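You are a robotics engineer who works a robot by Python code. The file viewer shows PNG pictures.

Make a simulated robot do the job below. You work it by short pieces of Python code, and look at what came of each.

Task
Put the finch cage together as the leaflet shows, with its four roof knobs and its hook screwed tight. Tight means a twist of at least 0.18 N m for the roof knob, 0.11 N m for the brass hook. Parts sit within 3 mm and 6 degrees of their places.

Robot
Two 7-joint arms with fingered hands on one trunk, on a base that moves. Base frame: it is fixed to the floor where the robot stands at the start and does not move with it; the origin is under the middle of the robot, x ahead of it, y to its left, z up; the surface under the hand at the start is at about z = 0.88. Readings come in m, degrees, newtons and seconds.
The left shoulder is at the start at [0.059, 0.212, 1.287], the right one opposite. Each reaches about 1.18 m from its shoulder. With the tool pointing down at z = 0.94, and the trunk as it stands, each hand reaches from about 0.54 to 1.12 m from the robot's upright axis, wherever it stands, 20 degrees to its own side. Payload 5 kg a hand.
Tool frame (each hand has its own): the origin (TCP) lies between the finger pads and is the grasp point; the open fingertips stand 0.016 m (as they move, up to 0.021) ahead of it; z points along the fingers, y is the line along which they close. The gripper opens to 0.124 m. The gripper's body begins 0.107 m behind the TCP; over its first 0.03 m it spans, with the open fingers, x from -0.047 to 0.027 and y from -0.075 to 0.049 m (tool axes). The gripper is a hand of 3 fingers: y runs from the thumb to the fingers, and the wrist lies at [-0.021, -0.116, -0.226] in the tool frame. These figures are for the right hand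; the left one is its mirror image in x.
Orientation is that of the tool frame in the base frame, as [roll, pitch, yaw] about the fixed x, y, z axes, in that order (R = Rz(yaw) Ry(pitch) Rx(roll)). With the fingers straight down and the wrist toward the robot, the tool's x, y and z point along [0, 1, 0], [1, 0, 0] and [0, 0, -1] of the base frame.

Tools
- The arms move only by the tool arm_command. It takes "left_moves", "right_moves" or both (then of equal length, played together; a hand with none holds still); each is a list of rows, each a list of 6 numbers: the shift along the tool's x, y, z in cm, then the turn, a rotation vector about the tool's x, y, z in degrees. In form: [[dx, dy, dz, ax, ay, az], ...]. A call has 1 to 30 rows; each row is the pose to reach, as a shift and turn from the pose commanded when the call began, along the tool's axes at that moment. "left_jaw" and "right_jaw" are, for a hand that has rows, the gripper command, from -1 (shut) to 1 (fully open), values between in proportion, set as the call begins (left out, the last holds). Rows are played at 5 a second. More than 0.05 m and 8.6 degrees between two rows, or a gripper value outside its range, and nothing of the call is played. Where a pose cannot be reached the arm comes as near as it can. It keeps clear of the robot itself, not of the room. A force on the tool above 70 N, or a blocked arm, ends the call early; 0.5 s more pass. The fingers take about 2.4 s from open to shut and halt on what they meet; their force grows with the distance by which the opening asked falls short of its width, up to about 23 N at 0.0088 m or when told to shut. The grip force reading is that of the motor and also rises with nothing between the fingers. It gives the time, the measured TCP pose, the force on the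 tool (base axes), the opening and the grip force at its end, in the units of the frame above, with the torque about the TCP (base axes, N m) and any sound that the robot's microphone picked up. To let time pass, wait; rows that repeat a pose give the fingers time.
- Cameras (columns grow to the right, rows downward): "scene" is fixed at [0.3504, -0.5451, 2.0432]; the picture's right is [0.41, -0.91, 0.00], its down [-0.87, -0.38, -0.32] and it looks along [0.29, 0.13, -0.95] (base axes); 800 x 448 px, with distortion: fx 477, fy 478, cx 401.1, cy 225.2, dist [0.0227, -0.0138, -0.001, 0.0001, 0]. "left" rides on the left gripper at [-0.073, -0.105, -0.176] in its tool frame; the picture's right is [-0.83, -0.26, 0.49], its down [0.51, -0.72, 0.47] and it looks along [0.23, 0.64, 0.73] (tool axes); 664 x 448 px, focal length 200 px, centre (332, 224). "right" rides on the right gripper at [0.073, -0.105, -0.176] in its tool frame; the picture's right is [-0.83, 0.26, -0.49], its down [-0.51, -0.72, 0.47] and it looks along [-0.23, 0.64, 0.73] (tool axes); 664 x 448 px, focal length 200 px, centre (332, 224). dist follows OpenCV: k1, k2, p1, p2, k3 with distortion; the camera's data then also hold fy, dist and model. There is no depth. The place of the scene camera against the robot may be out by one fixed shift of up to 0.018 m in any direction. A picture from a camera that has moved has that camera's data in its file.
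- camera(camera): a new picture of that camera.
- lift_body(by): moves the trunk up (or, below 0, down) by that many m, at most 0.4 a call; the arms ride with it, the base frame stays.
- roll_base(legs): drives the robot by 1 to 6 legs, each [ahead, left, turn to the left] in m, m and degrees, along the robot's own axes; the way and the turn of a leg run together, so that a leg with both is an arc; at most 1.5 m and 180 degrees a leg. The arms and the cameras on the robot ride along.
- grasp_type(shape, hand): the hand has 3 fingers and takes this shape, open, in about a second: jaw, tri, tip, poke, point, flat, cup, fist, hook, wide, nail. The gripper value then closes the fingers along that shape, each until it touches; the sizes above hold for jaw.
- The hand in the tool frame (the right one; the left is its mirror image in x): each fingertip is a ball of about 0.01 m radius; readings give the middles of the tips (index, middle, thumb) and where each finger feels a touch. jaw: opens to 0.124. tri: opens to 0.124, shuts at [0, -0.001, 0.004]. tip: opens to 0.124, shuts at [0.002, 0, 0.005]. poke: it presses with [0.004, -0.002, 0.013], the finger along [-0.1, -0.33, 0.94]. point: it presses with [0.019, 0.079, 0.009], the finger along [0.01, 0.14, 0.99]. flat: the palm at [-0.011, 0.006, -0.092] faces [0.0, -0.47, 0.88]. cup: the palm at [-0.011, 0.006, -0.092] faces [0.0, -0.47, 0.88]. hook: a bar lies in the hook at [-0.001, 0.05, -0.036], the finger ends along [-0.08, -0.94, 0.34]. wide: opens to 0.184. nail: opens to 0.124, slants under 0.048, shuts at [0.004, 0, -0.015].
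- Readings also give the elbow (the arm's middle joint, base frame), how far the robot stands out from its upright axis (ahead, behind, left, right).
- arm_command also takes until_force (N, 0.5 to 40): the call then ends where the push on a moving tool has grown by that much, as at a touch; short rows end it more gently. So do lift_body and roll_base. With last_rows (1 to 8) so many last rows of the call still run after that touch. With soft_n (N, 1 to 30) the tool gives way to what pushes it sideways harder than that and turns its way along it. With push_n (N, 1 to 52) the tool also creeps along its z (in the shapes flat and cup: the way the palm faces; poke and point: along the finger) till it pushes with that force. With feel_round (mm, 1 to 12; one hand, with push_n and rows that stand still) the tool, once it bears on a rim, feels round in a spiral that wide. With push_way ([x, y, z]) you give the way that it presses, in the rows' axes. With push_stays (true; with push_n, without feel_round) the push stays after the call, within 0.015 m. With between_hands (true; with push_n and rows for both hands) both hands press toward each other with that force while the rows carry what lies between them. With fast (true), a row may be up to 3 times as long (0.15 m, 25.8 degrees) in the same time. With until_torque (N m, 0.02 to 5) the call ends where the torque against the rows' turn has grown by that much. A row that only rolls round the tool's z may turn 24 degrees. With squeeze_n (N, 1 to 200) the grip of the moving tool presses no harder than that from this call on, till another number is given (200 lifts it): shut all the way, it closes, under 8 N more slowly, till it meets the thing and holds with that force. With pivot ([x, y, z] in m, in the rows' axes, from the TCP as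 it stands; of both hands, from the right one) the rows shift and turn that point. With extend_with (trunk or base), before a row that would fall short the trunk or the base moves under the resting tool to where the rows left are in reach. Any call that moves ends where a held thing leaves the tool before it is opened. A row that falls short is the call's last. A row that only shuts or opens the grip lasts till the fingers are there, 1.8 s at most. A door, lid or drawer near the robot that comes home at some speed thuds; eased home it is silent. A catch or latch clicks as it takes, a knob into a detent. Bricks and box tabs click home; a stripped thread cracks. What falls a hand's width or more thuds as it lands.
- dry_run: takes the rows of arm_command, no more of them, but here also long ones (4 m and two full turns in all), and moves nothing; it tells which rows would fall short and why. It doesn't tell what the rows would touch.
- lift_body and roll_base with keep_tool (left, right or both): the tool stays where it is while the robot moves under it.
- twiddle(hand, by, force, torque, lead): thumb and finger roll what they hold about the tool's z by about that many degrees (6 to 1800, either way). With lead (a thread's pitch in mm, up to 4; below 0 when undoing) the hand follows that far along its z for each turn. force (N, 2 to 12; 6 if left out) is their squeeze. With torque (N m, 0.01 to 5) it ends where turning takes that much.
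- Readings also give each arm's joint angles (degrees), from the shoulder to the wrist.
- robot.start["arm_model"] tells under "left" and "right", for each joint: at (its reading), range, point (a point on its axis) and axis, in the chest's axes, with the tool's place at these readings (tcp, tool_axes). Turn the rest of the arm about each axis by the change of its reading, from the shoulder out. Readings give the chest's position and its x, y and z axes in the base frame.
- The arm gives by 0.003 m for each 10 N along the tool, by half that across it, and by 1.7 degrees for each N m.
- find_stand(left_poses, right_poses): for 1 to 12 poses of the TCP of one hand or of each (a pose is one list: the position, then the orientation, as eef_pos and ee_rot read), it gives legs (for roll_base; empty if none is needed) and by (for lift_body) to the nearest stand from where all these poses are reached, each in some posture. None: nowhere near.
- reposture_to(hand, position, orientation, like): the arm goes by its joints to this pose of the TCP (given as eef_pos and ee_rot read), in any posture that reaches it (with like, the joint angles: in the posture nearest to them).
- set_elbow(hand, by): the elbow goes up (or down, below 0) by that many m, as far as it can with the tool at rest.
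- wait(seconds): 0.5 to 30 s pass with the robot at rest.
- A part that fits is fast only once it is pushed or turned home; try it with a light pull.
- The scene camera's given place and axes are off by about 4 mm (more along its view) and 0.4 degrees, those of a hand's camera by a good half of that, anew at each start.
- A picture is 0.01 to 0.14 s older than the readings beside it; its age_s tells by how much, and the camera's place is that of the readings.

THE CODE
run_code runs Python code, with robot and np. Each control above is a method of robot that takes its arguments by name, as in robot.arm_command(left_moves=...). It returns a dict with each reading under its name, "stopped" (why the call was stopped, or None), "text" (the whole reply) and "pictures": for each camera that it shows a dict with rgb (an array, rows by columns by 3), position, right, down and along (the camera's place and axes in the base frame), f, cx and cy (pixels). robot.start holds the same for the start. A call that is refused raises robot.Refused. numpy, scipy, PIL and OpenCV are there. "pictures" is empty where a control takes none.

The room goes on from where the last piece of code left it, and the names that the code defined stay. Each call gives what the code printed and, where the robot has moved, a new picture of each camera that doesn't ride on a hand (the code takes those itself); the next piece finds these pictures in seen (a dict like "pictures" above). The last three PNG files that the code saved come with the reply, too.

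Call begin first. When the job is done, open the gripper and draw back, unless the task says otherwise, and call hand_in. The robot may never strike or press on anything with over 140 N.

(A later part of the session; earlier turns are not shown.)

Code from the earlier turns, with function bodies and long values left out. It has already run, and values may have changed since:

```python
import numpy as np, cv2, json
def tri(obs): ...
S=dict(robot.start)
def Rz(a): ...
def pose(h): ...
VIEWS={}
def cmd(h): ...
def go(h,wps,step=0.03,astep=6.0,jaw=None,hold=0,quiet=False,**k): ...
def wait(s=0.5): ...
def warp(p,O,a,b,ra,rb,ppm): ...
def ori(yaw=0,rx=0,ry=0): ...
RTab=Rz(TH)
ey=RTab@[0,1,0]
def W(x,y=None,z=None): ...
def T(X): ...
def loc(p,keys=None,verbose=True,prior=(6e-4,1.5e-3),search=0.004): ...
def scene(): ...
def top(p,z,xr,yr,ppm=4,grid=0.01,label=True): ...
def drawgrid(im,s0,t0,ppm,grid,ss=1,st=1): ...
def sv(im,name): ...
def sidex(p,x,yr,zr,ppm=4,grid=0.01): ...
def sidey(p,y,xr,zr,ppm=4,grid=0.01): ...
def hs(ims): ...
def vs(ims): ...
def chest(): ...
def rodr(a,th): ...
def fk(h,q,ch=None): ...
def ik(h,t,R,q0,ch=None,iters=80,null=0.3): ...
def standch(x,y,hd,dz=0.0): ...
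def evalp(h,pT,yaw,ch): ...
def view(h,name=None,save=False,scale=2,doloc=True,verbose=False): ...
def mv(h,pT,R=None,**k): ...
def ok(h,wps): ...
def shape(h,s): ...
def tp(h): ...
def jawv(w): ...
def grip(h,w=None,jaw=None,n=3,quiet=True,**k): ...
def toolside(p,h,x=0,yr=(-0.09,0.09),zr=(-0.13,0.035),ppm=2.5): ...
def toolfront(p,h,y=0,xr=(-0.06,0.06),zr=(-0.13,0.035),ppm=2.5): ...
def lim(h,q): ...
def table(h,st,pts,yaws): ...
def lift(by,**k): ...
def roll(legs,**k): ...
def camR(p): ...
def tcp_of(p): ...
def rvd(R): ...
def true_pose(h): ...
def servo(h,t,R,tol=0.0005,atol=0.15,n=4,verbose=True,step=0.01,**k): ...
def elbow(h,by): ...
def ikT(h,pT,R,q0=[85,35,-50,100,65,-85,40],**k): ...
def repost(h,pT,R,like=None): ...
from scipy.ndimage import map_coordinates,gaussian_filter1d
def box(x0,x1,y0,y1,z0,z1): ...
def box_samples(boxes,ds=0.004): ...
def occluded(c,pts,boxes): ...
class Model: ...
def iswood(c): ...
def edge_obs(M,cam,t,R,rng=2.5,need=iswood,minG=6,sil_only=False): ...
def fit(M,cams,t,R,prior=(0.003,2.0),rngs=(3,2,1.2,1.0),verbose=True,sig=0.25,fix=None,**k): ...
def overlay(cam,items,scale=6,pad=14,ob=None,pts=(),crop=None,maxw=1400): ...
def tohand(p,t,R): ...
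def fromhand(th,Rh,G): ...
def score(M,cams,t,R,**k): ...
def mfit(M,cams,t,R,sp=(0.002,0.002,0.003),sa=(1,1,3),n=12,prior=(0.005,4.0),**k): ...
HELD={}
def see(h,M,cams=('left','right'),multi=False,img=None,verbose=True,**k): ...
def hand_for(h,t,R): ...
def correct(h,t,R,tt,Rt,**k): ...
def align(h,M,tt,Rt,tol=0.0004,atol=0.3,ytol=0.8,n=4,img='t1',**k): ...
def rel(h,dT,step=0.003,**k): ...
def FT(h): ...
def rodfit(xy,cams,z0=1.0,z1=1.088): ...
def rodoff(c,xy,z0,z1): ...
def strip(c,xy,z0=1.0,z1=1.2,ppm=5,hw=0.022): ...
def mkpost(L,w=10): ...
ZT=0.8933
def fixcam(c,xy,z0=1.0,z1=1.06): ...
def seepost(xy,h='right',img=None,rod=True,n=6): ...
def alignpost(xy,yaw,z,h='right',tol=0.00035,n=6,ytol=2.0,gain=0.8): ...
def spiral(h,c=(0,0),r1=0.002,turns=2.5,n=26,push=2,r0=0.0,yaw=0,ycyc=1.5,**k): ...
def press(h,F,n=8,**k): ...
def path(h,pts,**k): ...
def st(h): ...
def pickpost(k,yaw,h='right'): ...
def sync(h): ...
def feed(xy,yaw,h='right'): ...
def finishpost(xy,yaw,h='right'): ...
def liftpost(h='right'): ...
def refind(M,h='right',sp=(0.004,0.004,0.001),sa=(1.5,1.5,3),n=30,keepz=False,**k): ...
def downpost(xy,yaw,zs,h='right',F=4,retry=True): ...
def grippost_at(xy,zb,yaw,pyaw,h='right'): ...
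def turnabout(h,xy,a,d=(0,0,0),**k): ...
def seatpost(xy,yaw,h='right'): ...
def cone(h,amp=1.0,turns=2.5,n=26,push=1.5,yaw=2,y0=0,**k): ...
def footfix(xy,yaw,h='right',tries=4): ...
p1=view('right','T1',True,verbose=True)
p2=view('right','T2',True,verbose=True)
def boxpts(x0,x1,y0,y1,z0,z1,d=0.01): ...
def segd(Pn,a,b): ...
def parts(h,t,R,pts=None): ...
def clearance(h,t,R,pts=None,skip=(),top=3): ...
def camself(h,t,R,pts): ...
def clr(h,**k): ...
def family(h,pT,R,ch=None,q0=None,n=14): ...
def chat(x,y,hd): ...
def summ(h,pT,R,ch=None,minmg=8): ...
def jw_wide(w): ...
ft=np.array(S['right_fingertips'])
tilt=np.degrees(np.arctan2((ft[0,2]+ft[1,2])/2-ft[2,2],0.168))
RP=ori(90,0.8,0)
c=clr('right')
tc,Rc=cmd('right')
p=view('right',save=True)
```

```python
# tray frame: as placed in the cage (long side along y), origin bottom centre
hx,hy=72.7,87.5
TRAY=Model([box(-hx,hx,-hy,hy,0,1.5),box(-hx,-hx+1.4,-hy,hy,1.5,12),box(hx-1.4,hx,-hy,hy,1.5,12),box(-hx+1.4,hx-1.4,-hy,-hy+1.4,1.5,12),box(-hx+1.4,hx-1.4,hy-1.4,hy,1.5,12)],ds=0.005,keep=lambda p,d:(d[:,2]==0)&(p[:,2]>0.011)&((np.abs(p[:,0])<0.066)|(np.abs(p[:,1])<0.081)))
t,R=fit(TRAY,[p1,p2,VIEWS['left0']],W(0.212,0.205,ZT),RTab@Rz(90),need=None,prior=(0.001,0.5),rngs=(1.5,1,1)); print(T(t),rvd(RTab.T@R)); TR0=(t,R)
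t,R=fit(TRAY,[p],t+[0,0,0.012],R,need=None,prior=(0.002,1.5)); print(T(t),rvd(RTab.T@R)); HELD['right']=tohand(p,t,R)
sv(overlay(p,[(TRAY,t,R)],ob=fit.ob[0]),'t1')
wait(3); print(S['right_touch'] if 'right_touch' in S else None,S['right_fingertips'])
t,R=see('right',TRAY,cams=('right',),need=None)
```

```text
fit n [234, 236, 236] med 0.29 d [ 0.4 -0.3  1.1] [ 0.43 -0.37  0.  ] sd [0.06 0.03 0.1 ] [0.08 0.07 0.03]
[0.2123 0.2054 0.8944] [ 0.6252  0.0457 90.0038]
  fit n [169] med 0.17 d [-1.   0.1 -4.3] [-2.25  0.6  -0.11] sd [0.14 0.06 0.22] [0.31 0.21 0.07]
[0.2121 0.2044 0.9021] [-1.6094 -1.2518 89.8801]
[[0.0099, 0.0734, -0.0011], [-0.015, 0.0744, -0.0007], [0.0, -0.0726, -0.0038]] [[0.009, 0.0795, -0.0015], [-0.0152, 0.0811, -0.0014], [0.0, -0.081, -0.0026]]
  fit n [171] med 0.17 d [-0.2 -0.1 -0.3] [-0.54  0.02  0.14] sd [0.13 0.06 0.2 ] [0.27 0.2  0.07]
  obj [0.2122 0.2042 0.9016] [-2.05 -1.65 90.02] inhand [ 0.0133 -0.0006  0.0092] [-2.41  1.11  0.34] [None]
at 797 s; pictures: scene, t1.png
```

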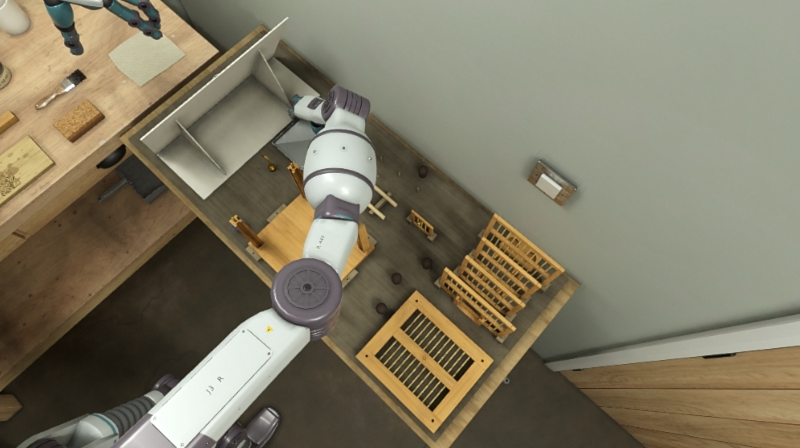

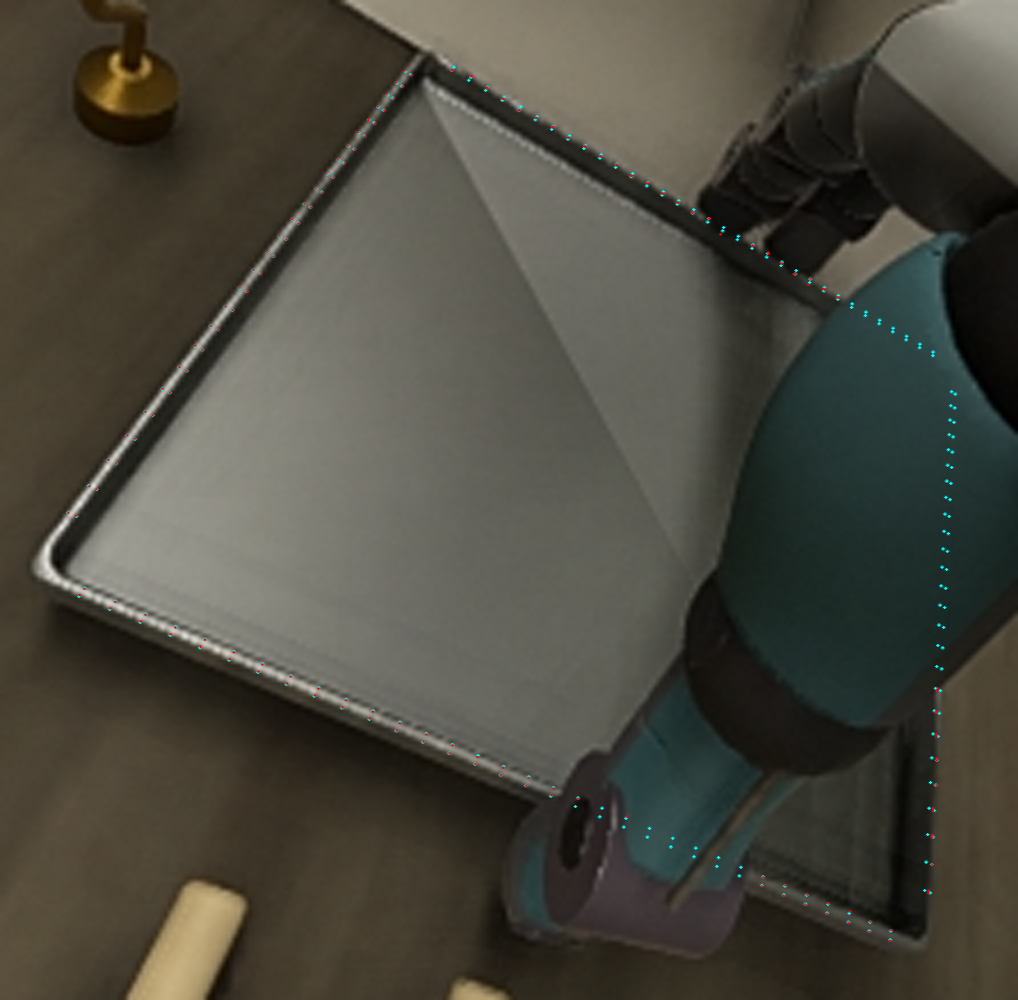

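```python
for i in range(3):
    tc,Rc=cmd('right'); go('right',[(tc+[0,0,0.015],Rc),(tc,Rc)],step=0.015,hold=1,quiet=True)
    wait(5); print(S.get('right_touch'),S['right_fingertips'],S['right_grip_force'])
    t,R=see('right',TRAY,cams=('right',),need=None)
```

```text
[[0.0075, 0.0741, -0.0002], [-0.0157, 0.0735, -0.0004], [-0.0007, -0.0719, -0.0042]] [[0.0078, 0.0812, -0.0021], [-0.0147, 0.0821, -0.0003], [0.0005, -0.0806, -0.0037]] 13.1
  fit n [172] med 0.16 d [-0.6 -1.   2. ] [0.73 0.81 0.05] sd [0.12 0.05 0.17] [0.23 0.17 0.06]
  obj [0.2131 0.204  0.9043] [-1.95 -0.46 90.01] inhand [ 0.0123 -0.0012  0.0072] [-1.69  1.93  0.36] [None]
[[0.0079, 0.073, -0.0003], [-0.0161, 0.073, -0.0001], [-0.0008, -0.0745, -0.0045]] [[0.0078, 0.0802, -0.0014], [-0.0146, 0.0819, -0.0007], [-0.0001, -0.0823, -0.0033]] 15.3
  fit n [171] med 0.25 d [-0.9 -0.5  0.7] [ 0.49 -0.03  0.25] sd [0.13 0.06 0.17] [0.26 0.17 0.1 ]
  obj [0.2138 0.2027 0.9049] [-1.54 -0.1  90.26] inhand [ 0.0119 -0.002   0.0064] [-1.2   1.9   0.61] [None]
[[0.0077, 0.0732, 0.0009], [-0.0154, 0.0739, -0.0001], [0.0, -0.0722, -0.004]] [[0.0081, 0.0807, -0.0013], [-0.0158, 0.0808, -0.0017], [-0.0001, -0.0823, -0.0033]] 12.0
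  fit n [166] med 0.17 d [-0.8 -0.8  0.9] [ 0.34  0.17 -0.44] sd [0.12 0.05 0.17] [0.2  0.15 0.07]
  obj [0.2133 0.2005 0.9036] [-1.37  0.36 89.9 ] inhand [ 0.0111 -0.0028  0.0055] [-0.86  2.07  0.16] [None]
at 819 s; pictures: scene
```

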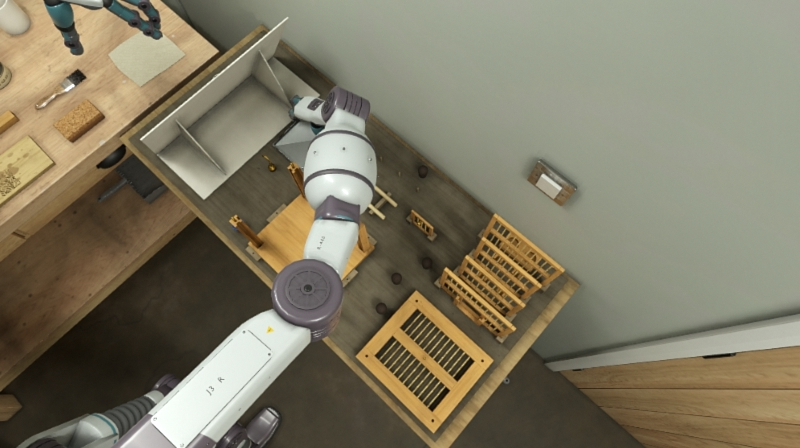

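```python
RQ=ori(0,0,-0.8)
path('right',[((0.225,0.2,1.14),RP),((0.16,0.1,1.14),ori(65)),((0.0,-0.012,1.14),RQ)],step=0.018,astep=4); sync('right'); st('right'); clr('right')
print(S.get('right_touch'),S['right_grip_force'])
path('left',[((0.05,0.27,1.25),ori(-45))]); sync('left')
see.ps={c:view(c) for c in ['left','right']}
t,R=refind(TRAY,sp=(.002,.002,.002),sa=(1,1,0.5),n=10,need=None)
```

```text
t=821.7 stop=stopped in row 4 (right hand): the held thing left the tool; the commanded pose is now the measured one pos=[0.8276, -0.0782, 0.9409] rot=[178.9, 0.0, 161.2] F=[0.2, -0.4, 1.1] T=[-0.02, 0.05, 0.02] w=0.1382 gf=11.6
   > right joints allow a turn about the tool's z of: [170.0, -20.0]
   > stopped in row 4 (right hand): the held thing left the tool; the commanded pose is now the measured one
   err [   1.8    3.1 -199.1] [ 0.28 -0.1  -0.32]
right [0.2258 0.2035 0.9409] elbow [-0.1  -0.19  1.24] [89.6, 13.0, -87.0, 46.3, 112.4, -56.7, -58.3] w 0.1382
  clear right [(0.037, 'fore', 'postFR'), (0.041, 'cam', 'postFL'), (0.054, 'fore2', 'postFR')] camself 0.031
None 11.6
  score 72.0  fit n [153, 89] med 0.25 d [0.  0.2 0.2] [-1.64 -0.24 -0.23] sd [0.16 0.16 0.34] [0.26 0.24 0.09]
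[0.2093 0.208  0.9193] [-10.8587 -13.0424  86.7996] [0.0146 0.004  0.0199]
at 825 s; pictures: scene, t2.png
```

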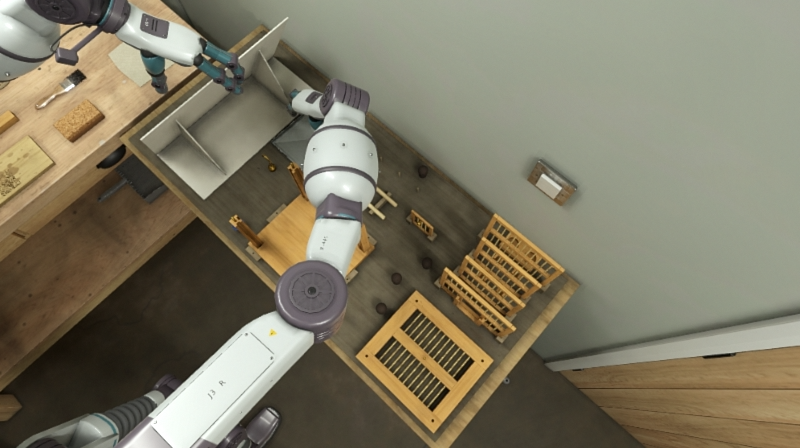

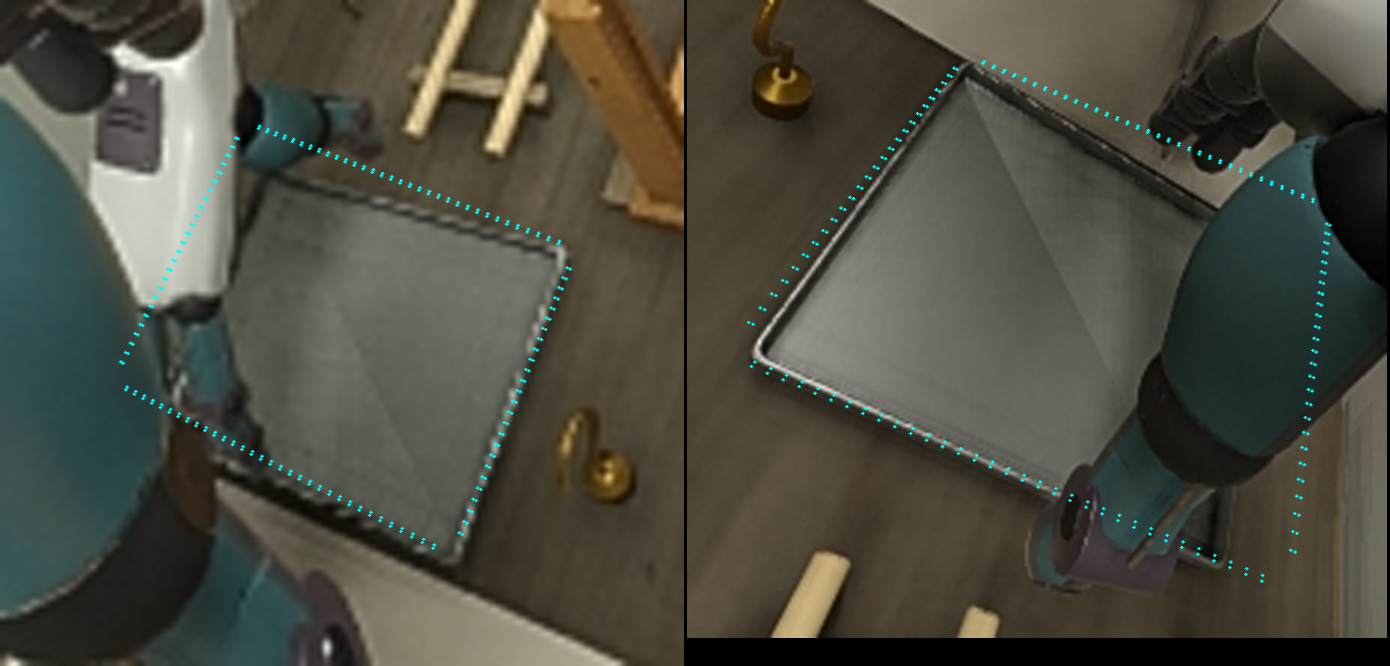

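```python
grip('right',jaw=jw_wide(0.154),n=3)
cams=list(see.ps.values())
t,R=mfit(TRAY,cams,W(0.212,0.203,ZT),RTab@Rz(90),sp=(.003,.003,0.0002),sa=(.1,.1,1.5),n=14,need=None,prior=(0.003,1.0)); print(T(t),rvd(RTab.T@R)); TR1=(t,R)
sv(hs([overlay(c,[(TRAY,t,R)],pad=20,maxw=700) for c in cams]),'t1')
sv(hs([top(VIEWS[n],0.908,(0.15,0.31),(-0.1,0.125),3) for n in ['Rp','T1']]),'t2')
sv(vs([sidey(p2,0.0635,(0.15,0.25),(0.885,0.925),9,0.005),sidey(p2,0.1,(0.2,0.3),(0.885,0.925),9,0.005),sidex(VIEWS['Rp'],0.1735,(-0.1,0.11),(0.885,0.925),6,0.005)]),'t3')
```

```text
score 166.7  fit n [219, 142] med 0.22 d [ 0.1  0.  -0.2] [ 0.12 -0.04  0.06] sd [0.11 0.06 0.18] [0.15 0.16 0.07]
[0.2114 0.2091 0.8845] [ 2.3562  0.911  89.1796]
at 828 s; pictures: scene, t1.png, t2.png, t3.png
```

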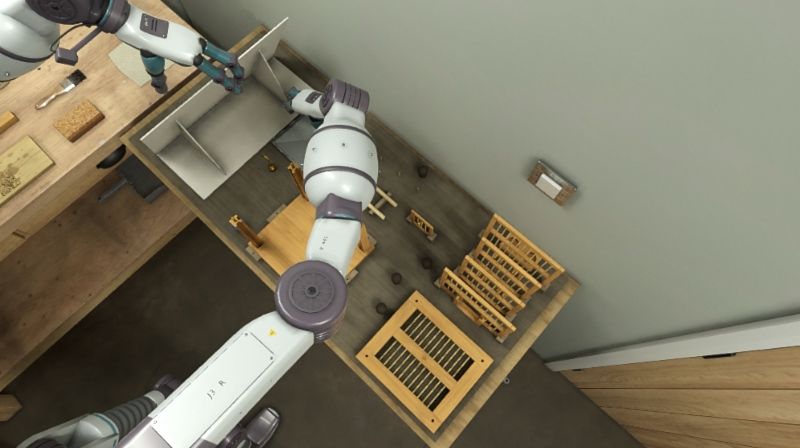

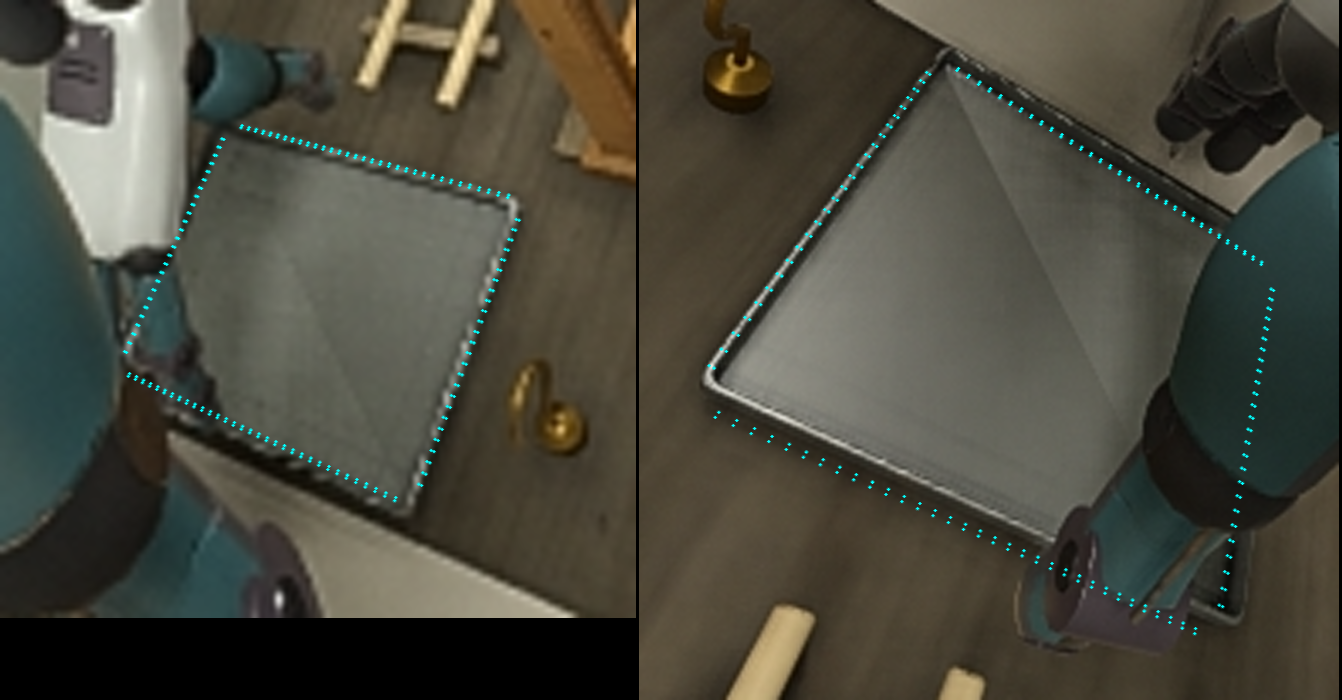

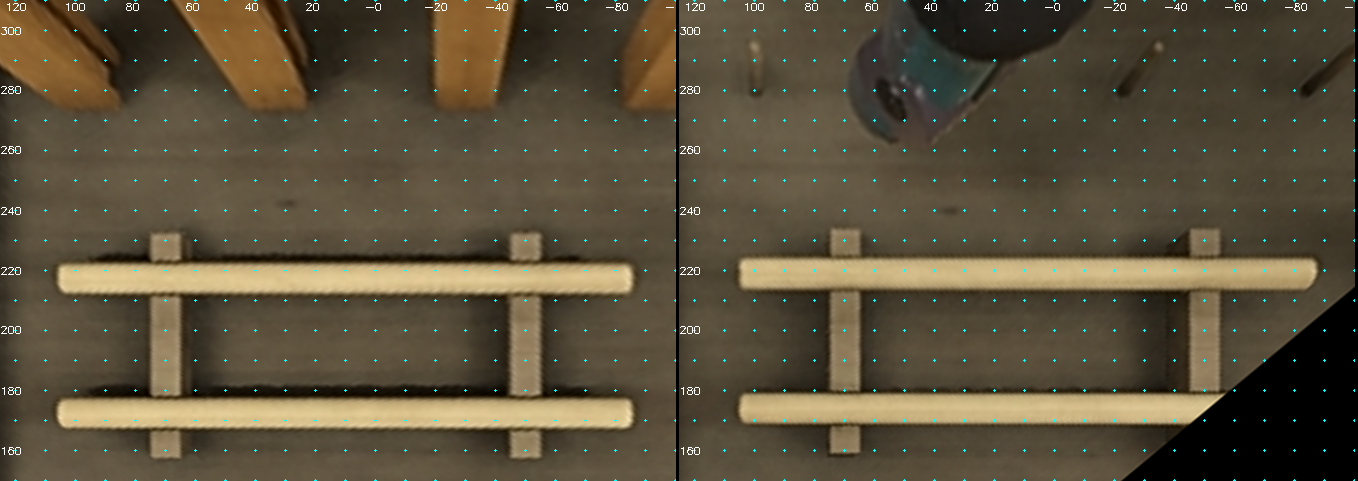

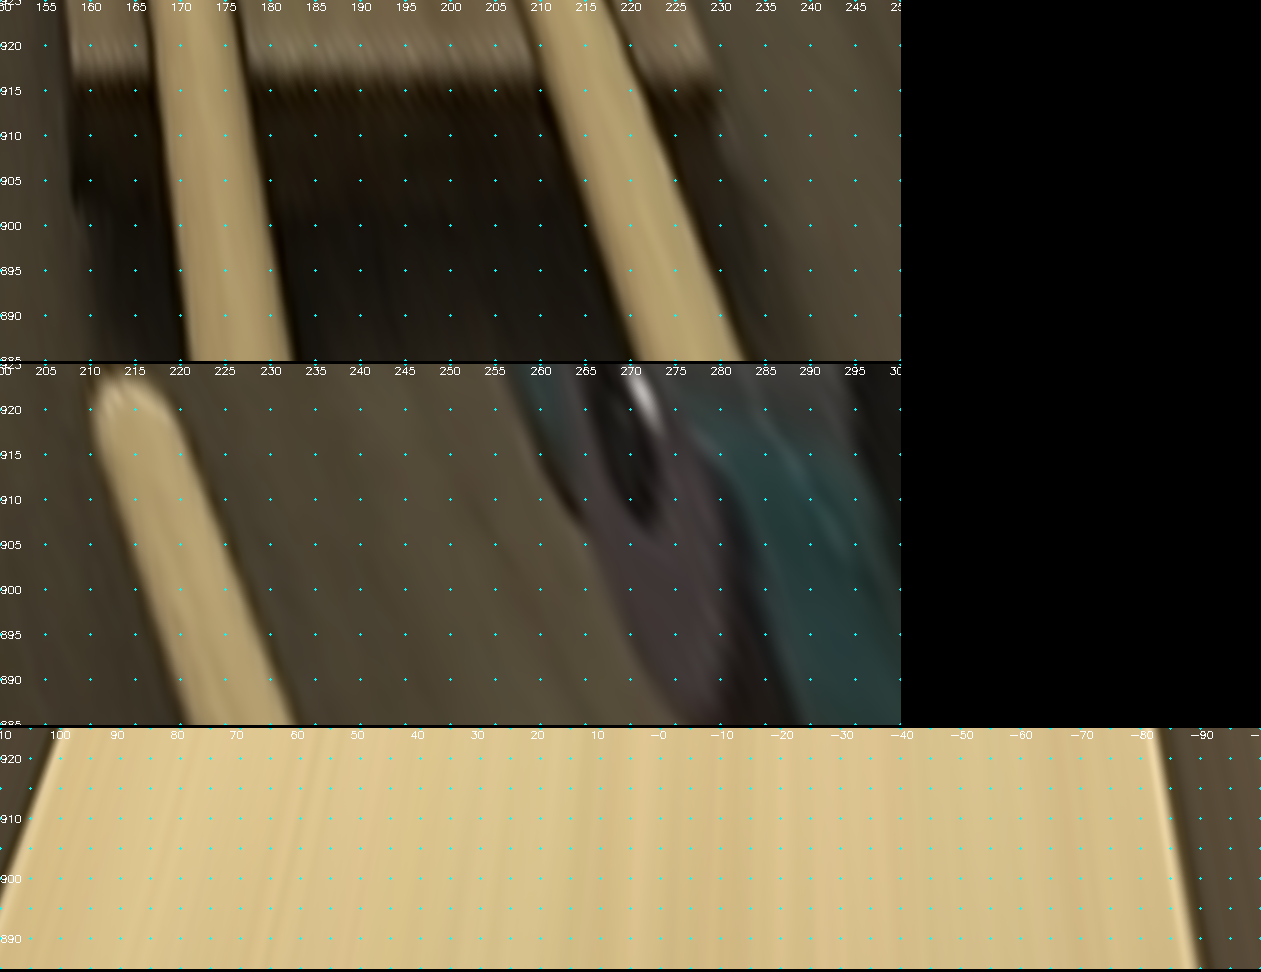

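```python
def barfit(cams,x0,z0,yr,hw=0.012):
    A=[];b=[];ws=[]
    for c in cams:
        cp=T(c['position']); d=np.array([x0-cp[0],z0-cp[2]]); d/=np.linalg.norm(d); n=np.array([-d[1],d[0]])
        im=warp(c,W(x0,0,z0),RTab@[n[0],0,n[1]],ey,(-hw,hw),yr,10).astype(float)
        pr=np.median(im,0); g=gaussian_filter1d(pr.sum(1),3,order=1); i0=g.argmax();i1=g.argmin()
        if 70<i1-i0<125: A.append(n);b.append((i0+i1)/20-hw*1000);ws.append((i1-i0)/10)
    A=np.array(A);b=np.array(b);x=np.linalg.lstsq(A,b,rcond=None)[0]
    return np.array([x0,z0])+x/1000,len(b),np.std(A@x-b),np.median(ws)
cs=[VIEWS[n] for n in ['Rp','T1','T2','left0','La','Lc','Ll','Rd','Rb','Rm','C1','C5','Lj']]
for x0 in (0.1725,0.2175): print(barfit(cs,x0,0.911,(-0.03,0.03)))
print(tri([(p1,740/2,680/2),(p2,835/2,806/2)])[0]@np.eye(3),T(tri([(p1,737/2,680/2),(p2,836/2,807/2)])[0]))
pr=view('right');pl=view('left')
sv(hs([top(c,0.9053,(0.11,0.31),(0.115,0.295),3.7) for c in [pr,pl]]),'t1')
```

```text
(array([0.1726, 0.9084]), 12, np.float64(0.3865667342813078), np.float64(9.5))
(array([0.2173, 0.9089]), 13, np.float64(0.407617340744191), np.float64(9.6))
[ 0.8105 -0.3161  0.9222] [ 0.2869 -0.0285  0.918 ]
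at 830 s; pictures: t1.png
```

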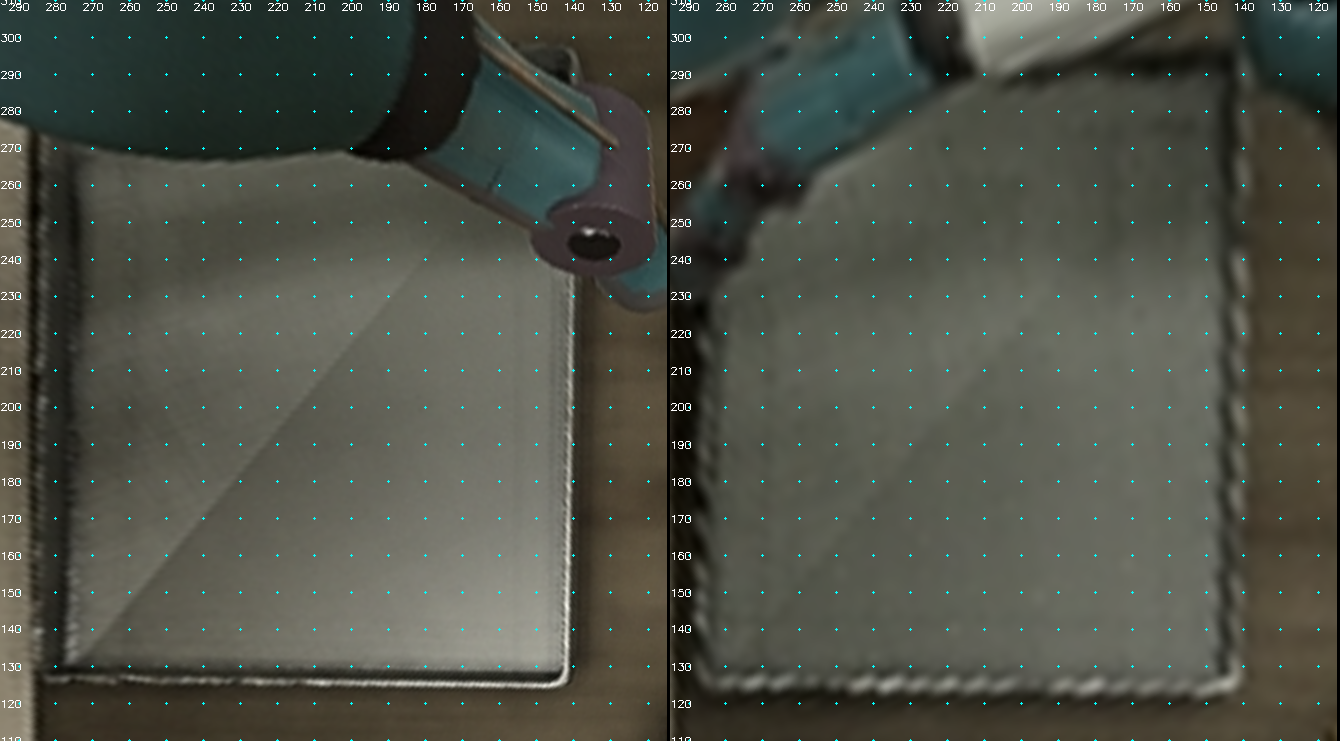

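```python
for pT in [(0.217,0.203,0.899),(0.217,0.05,0.925),(0.202,0.05,0.912),(0.202,0.065,0.912)]: print(pT,summ('right',pT,ori(90)))
RP=ori(89.3,0.2,0)
path('right',[((0.234,0.2123,0.925),RP)],step=0.01); sync('right')
e=np.array([0.234,0.2123,0])-tp('right'); e[2]=0; rel('right',e,hold=2,quiet=True); print(tp('right'),S['right_fingertips'])
r=rel('right',(0,0,-0.033),step=0.002,until_force=2,hold=1); print(tp('right')); clr('right')
```

```text
(0.217, 0.203, 0.899) elbow z 1.23..1.31 best (1.26, 34, 2, (0.017, 'cam', 'postFL'), 0.04)
(0.217, 0.05, 0.925) elbow z 1.16..1.35 best (1.24, 49, 5, (0.034, 'cam', 'postFR'), 0.029)
(0.202, 0.05, 0.912) elbow z 1.19..1.34 best (1.19, 51, 2, (0.017, 'cam', 'postFR'), 0.023)
(0.202, 0.065, 0.912) elbow z 1.19..1.34 best (1.27, 39, 5, (0.027, 'cam', 'postFR'), 0.041)
[0.2347 0.2136 0.9245] [[0.0073, 0.0863, -0.0053], [-0.0159, 0.0874, -0.0058], [-0.0001, -0.0872, -0.0067]]
t=837.5 stop=stopped in row 14 (right hand): the force on the tool changed by as much as was asked; the commanded pose now lies on the row's line, as far along as the tool got pos=[0.8393, -0.0698, 0.9011] rot=[179.9, 0.1, 160.9] F=[-0.5, 0.2, 0.4] T=[0.01, -0.01, -0.01] w=0.154 gf=0.0
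   > right_touch: [-, [-0.0106, 0.0917, 0.0063], -]
   > right joints allow a turn about the tool's z of: [130.0, -10.0]
   > stopped in row 14 (right hand): the force on the tool changed by as much as was asked; the commanded pose now lies on the row's line, as far along as the tool got
   err [1.1 2.7 8.8] [ 0.09 -0.03  0.  ]
[0.2342 0.2152 0.9011]
  clear right [(0.023, 'fore', 'postFR'), (0.032, 'cam', 'postFL'), (0.035, 'fore2', 'postFR')] camself 0.028
at 838 s; pictures: scene
```

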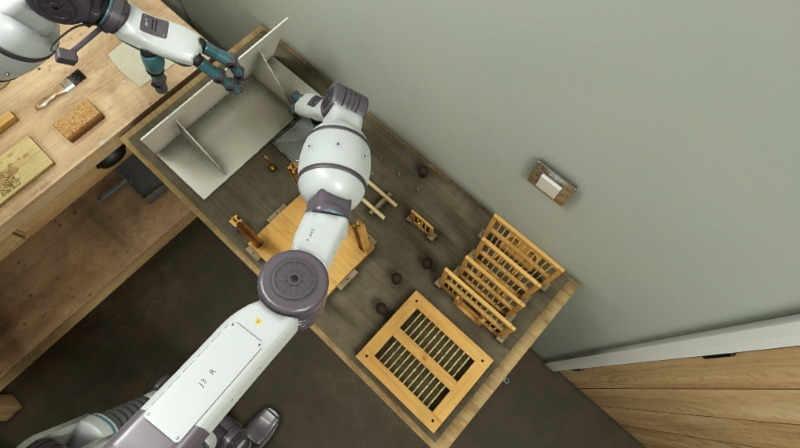

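```python
tc,Rc=cmd('right'); r=go('right',[(tc+[0,0,0.003]-ey*0.003,Rc)],step=0.001,hold=3,jaw=jw_wide(0.1425))
r=rel('right',(-0.017,-0.008,-0.0005),step=0.003,hold=2)
grip('right',jaw=jw_wide(0.152),n=3); rel('right',(0,0,0.002),quiet=True,hold=1); print(tp('right'),S['right_fingertips']); clr('right')
pr=view('right');pl=view('left')
sv(hs([top(c,0.9053,(0.09,0.31),(0.115,0.295),3.7) for c in [pr,pl]]),'t1')
```

```text
t=842.4 stop=None pos=[0.8367, -0.074, 0.9052] rot=[-180.0, 0.2, 160.9] F=[-0.9, 0.9, 1.5] T=[0.04, 0.0, 0.04] w=0.1439 gf=4.9
   > left_mean force: [0.08, 0.11, -0.03]
   > right_mean force: [-0.22, 0.51, 0.88]
   > right_touch: [[0.0079, 0.0729, 0.0014], [-0.016, 0.0727, 0.0019], [0.0003, -0.074, 0.0024]]
   > right joints allow a turn about the tool's z of: [130.0, -10.0]
   err [-1.6 -1.4  1.1] [-0.13 -0.06 -0.  ]
t=844.4 stop=None pos=[0.8201, -0.0763, 0.9037] rot=[179.9, 0.2, 160.9] F=[0.8, 0.9, 2.2] T=[0.03, -0.02, 0.0] w=0.1433 gf=2.4
   > left_mean force: [-0.22, 0.2, 0.39]
   > right_mean force: [1.23, 0.71, 2.58]
   > right_touch: [[0.0082, 0.0728, 0.0027], [-0.0164, 0.0735, 0.0018], [0.0, -0.0738, 0.0007]]
   > right joints allow a turn about the tool's z of: [140.0, -20.0]
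   err [ 0.4 -1.5  0.1] [-0.03 -0.09  0.  ]
[0.219  0.2029 0.9048] [[0.0087, 0.0846, -0.0049], [-0.0161, 0.085, -0.0044], [0.0, -0.0878, -0.0059]]
  clear right [(0.013, 'fore', 'postFR'), (0.017, 'cam', 'postFL'), (0.031, 'fore2', 'postFR')] camself 0.033
at 847 s; pictures: scene, t1.png
```

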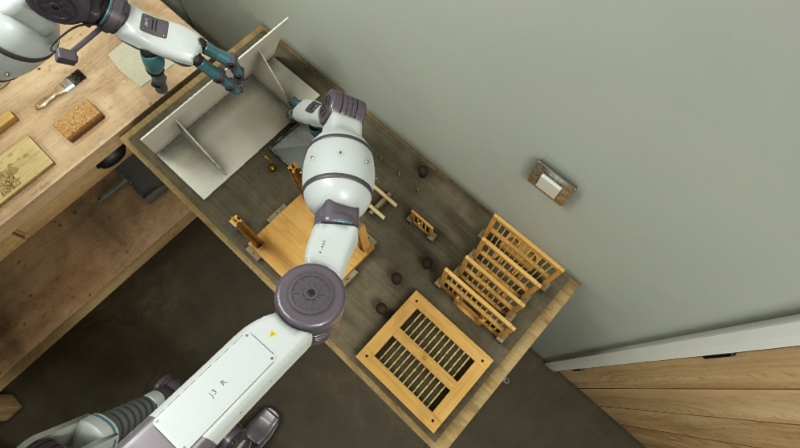

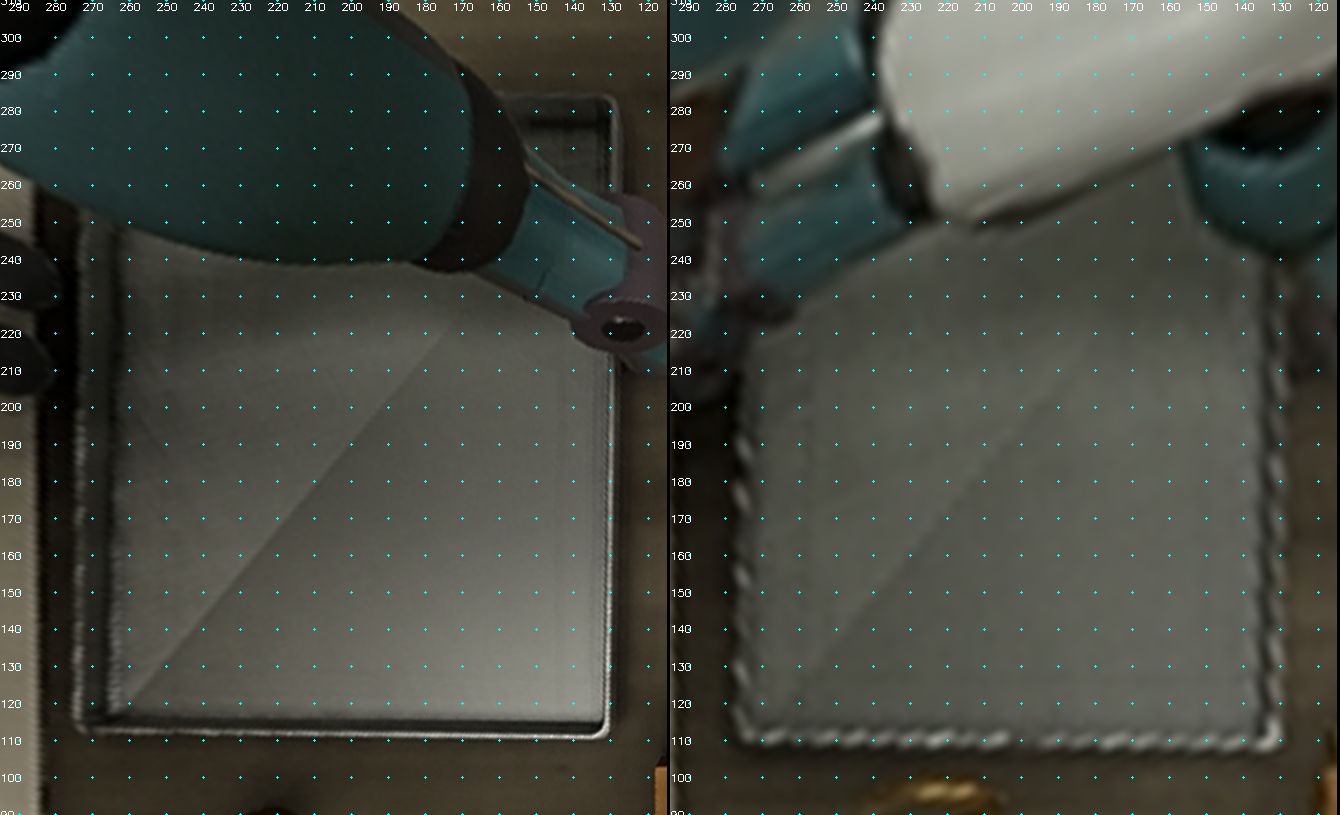

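```python
tc,Rc=cmd('right'); t_,R_=pose('right')
go('right',[(tc+W(0.2185,0.2020,t_[2])-t_,ori(89.2,0.3,0)@R_.T@Rc)],hold=2,quiet=True)
r=rel('right',(0,0,-0.012),step=0.0015,until_force=6,hold=1); print(S['right_fingertips'])
tc,Rc=cmd('right'); r=go('right',[(tc+[0,0,0.0005],Rc)],step=0.001,hold=3,jaw=jw_wide(0.139)); print(S['right_fingertips'])
tc,Rc=cmd('right')
w=[(tc+RTab@[0,0,0.008],Rc),(tc+RTab@[-0.002,0,0.02],Rc),(tc+RTab@[-0.004,-0.002,0.032],Rc),(tc+RTab@[-0.004,-0.012,0.033],Rc),(tc+RTab@[-0.004,-0.13,0.033],Rc),(tc+RTab@[-0.004,-0.14,0.032],Rc),(tc+RTab@[-0.004,-0.14,0.024],Rc)]
r=go('right',w,step=0.012,hold=1); print(S['right_fingertips'],tp('right')); clr('right')
pr=view('right',save=True)
```

```text
t=852.1 stop=stopped in row 9 (right hand): the force on the tool changed by as much as was asked; the commanded pose now lies on the row's line, as far along as the tool got pos=[0.8193, -0.0764, 0.8979] rot=[179.1, -0.1, 160.8] F=[-1.0, -0.3, 1.1] T=[0.11, -0.04, -0.03] w=0.1528 gf=0.1
   > right_touch: [-, [-0.0121, 0.0902, 0.0071], -]
   > right joints allow a turn about the tool's z of: [160.0, -20.0]
   > stopped in row 9 (right hand): the force on the tool changed by as much as was asked; the commanded pose now lies on the row's line, as far along as the tool got
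   err [ 0.4 -0.8  4.3] [ 0.47 -0.17  0.08]
[[0.0087, 0.0846, -0.0049], [-0.0158, 0.0859, -0.0038], [-0.0002, -0.0857, -0.0068]]
t=853.5 stop=None pos=[0.8176, -0.0765, 0.8994] rot=[178.9, 0.0, 160.8] F=[0.7, 0.0, 6.1] T=[0.07, -0.09, 0.1] w=0.1448 gf=17.2
   > left_mean force: [0.03, -0.04, -0.23]
   > right_mean force: [0.1, 0.57, 4.42]
   > right_touch: [[0.0088, 0.0741, -0.0019], [-0.0142, 0.0776, 0.0034], [0.0001, -0.0746, -0.0028]]
   > right joints allow a turn about the tool's z of: [160.0, -20.0]
   err [-1.7 -0.1  1. ] [ 0.16 -0.16 -0.  ]
[[0.0089, 0.0801, -0.0023], [-0.0155, 0.081, -0.0011], [-0.0003, -0.0808, -0.0028]]
t=857.8 stop=None pos=[0.7711, -0.2081, 0.9209] rot=[179.2, 0.0, 160.9] F=[0.1, -0.5, -0.5] T=[-0.01, 0.0, -0.03] w=0.1434 gf=12.2
   > right_touch: [[0.0079, 0.0741, -0.0013], [-0.016, 0.0743, -0.0004], [-0.0002, -0.0733, -0.0037]]
   > right joints allow a turn about the tool's z of: [210.0, -50.0]
   err [-0.  -0.2 -1.5] [-0.13 -0.06  0.1 ]
[[0.0078, 0.0821, -0.0014], [-0.0153, 0.0812, -0.0011], [0.0001, -0.0815, -0.0028]] [0.2133 0.0624 0.9209]
  clear right [(0.032, 'fore', 'postFR'), (0.035, 'cam', 'postFR'), (0.054, 'fore1', 'postFR')] camself 0.03
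at 858 s; pictures: scene, right.png
```

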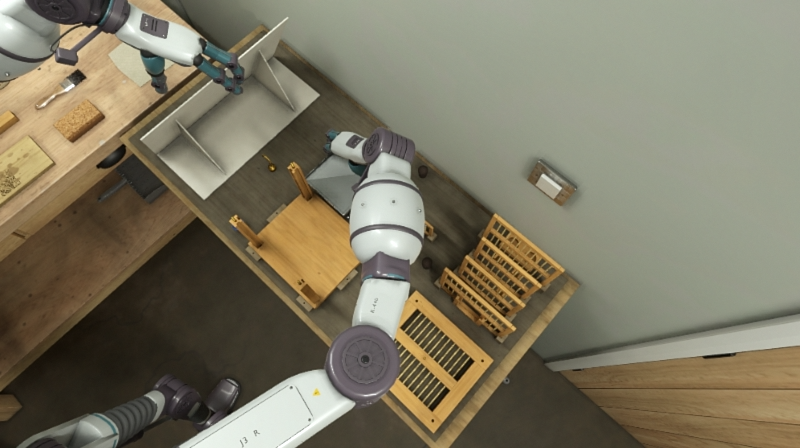

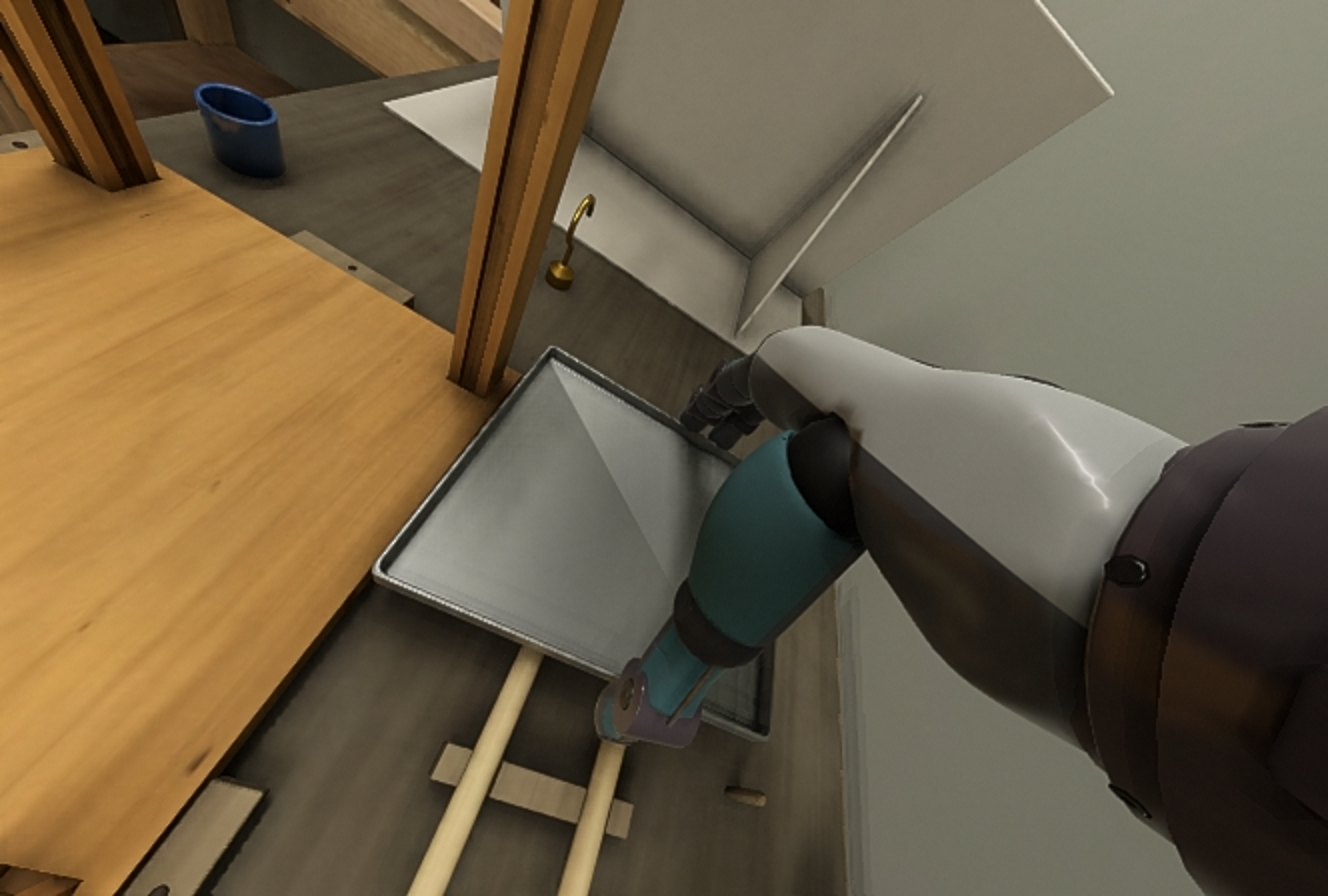

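```python
r=rel('right',(0,0,-0.004),step=0.001,until_force=2,hold=1); print(tp('right'))
grip('right',jaw=jw_wide(0.154),n=3); print(S['right_fingertips'],tp('right'))
rel('right',(0,0,0.002),quiet=True,hold=1)
pr=view('right',verbose=True);pl=view('left',verbose=True)
sv(hs([top(c,0.9245,(0.09,0.31),(-0.03,0.15),3.7) for c in [pr,pl]]),'t1')
```

```text
t=861.3 stop=stopped in row 4 (right hand): the force on the tool changed by as much as was asked; the commanded pose now lies on the row's line, as far along as the tool got pos=[0.7697, -0.2081, 0.9194] rot=[179.2, -0.1, 160.9] F=[0.4, 0.5, 0.7] T=[0.02, 0.0, -0.01] w=0.1436 gf=11.6
   > right_touch: [[0.0075, 0.0722, -0.0016], [-0.0158, 0.0732, -0.0003], [0.0014, -0.0732, -0.004]]
   > right joints allow a turn about the tool's z of: [210.0, -50.0]
   > stopped in row 4 (right hand): the force on the tool changed by as much as was asked; the commanded pose now lies on the row's line, as far along as the tool got
   err [-1.4 -0.2  1. ] [-0.09  0.03  0.1 ]
[0.212  0.0619 0.9194]
[[0.0078, 0.0863, -0.0066], [-0.0164, 0.0864, -0.0039], [0.0, -0.0873, -0.0072]] [0.2121 0.062  0.9194]
loc 2 of 2 [ 0.3 -0.5  0.5] [ 0.    0.08 -0.01] rms 0.07
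loc 7 of 7 [-0.2 -1.5 -0.1] [ 0.03  0.   -0.05] rms 0.13
at 864 s; pictures: scene, t1.png
```

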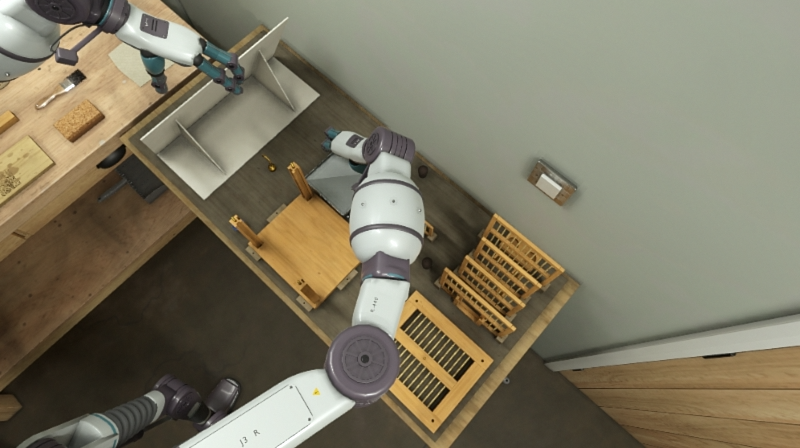

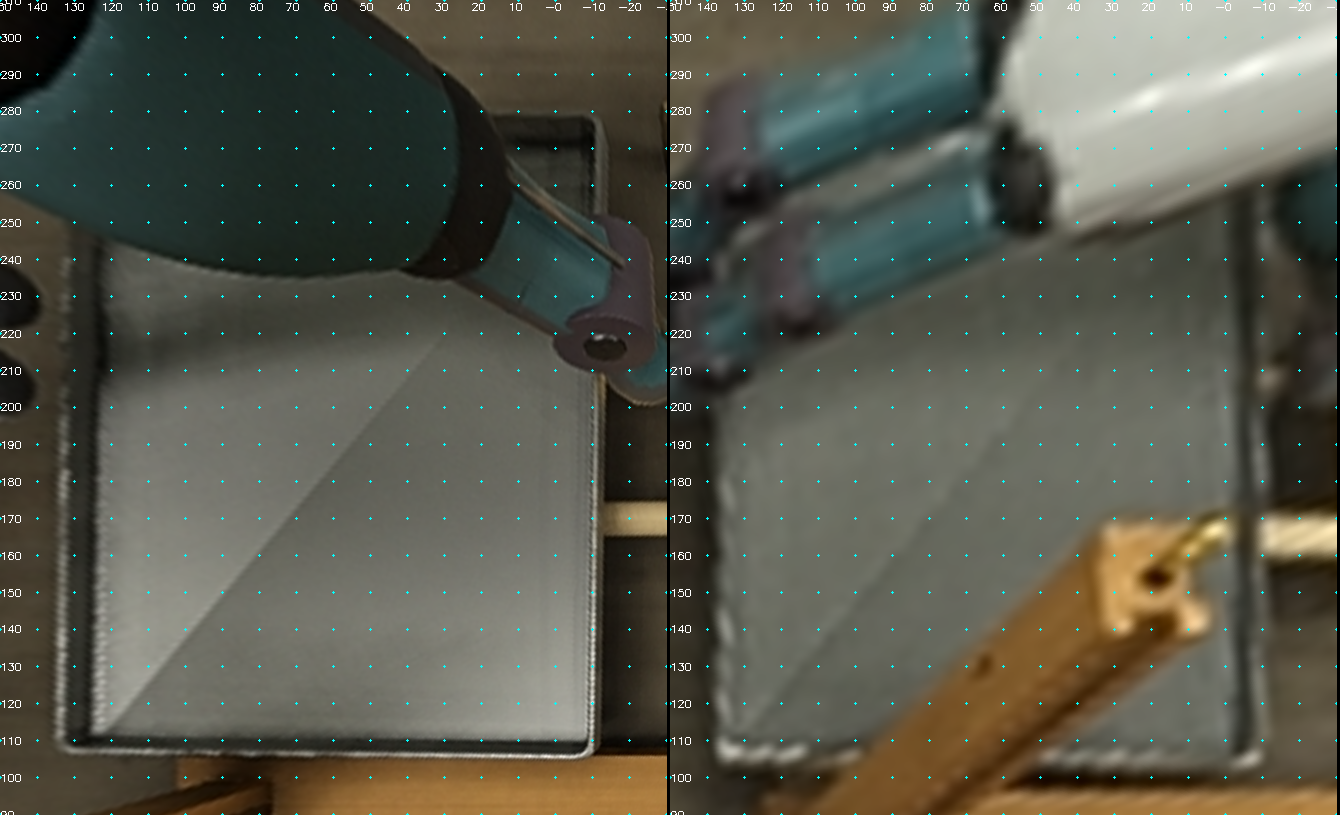

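```python
import inspect
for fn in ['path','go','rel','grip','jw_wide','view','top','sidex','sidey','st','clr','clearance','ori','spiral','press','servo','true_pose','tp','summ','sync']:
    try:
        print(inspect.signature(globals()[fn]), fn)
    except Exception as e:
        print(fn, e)
st('right')
print(S.keys())
```

```text
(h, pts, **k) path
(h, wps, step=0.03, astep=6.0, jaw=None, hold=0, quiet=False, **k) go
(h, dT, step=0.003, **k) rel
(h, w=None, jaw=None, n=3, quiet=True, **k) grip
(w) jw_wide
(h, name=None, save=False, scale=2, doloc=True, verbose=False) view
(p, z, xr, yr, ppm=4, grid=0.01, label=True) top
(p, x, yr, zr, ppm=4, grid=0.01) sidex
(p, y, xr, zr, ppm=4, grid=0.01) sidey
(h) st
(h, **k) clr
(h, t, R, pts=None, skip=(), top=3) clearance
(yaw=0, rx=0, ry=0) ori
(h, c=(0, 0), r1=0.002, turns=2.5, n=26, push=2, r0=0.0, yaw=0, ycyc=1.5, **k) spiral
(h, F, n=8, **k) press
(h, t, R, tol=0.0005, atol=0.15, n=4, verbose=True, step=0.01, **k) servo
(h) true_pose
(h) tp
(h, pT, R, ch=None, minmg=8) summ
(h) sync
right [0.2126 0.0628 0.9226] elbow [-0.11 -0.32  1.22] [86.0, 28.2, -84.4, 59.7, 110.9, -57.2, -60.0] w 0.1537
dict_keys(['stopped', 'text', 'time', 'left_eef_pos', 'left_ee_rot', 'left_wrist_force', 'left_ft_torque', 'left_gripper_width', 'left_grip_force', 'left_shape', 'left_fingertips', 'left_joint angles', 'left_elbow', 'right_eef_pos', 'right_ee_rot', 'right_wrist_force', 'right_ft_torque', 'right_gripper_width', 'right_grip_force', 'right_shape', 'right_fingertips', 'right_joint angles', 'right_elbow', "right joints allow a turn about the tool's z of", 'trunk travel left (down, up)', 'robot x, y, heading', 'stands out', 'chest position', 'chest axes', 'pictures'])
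at 864 s; pictures: none, as the robot has not moved
```

```python
pr=view('right','r.png',save=True)
pl=view('left','l.png',save=True)
ps=scene()
from PIL import Image
Image.fromarray(ps['rgb']).resize((1600,896),Image.LANCZOS).save('s.png')
```

```text
at 868 s; pictures: r.png.png, l.png.png, s.png
```

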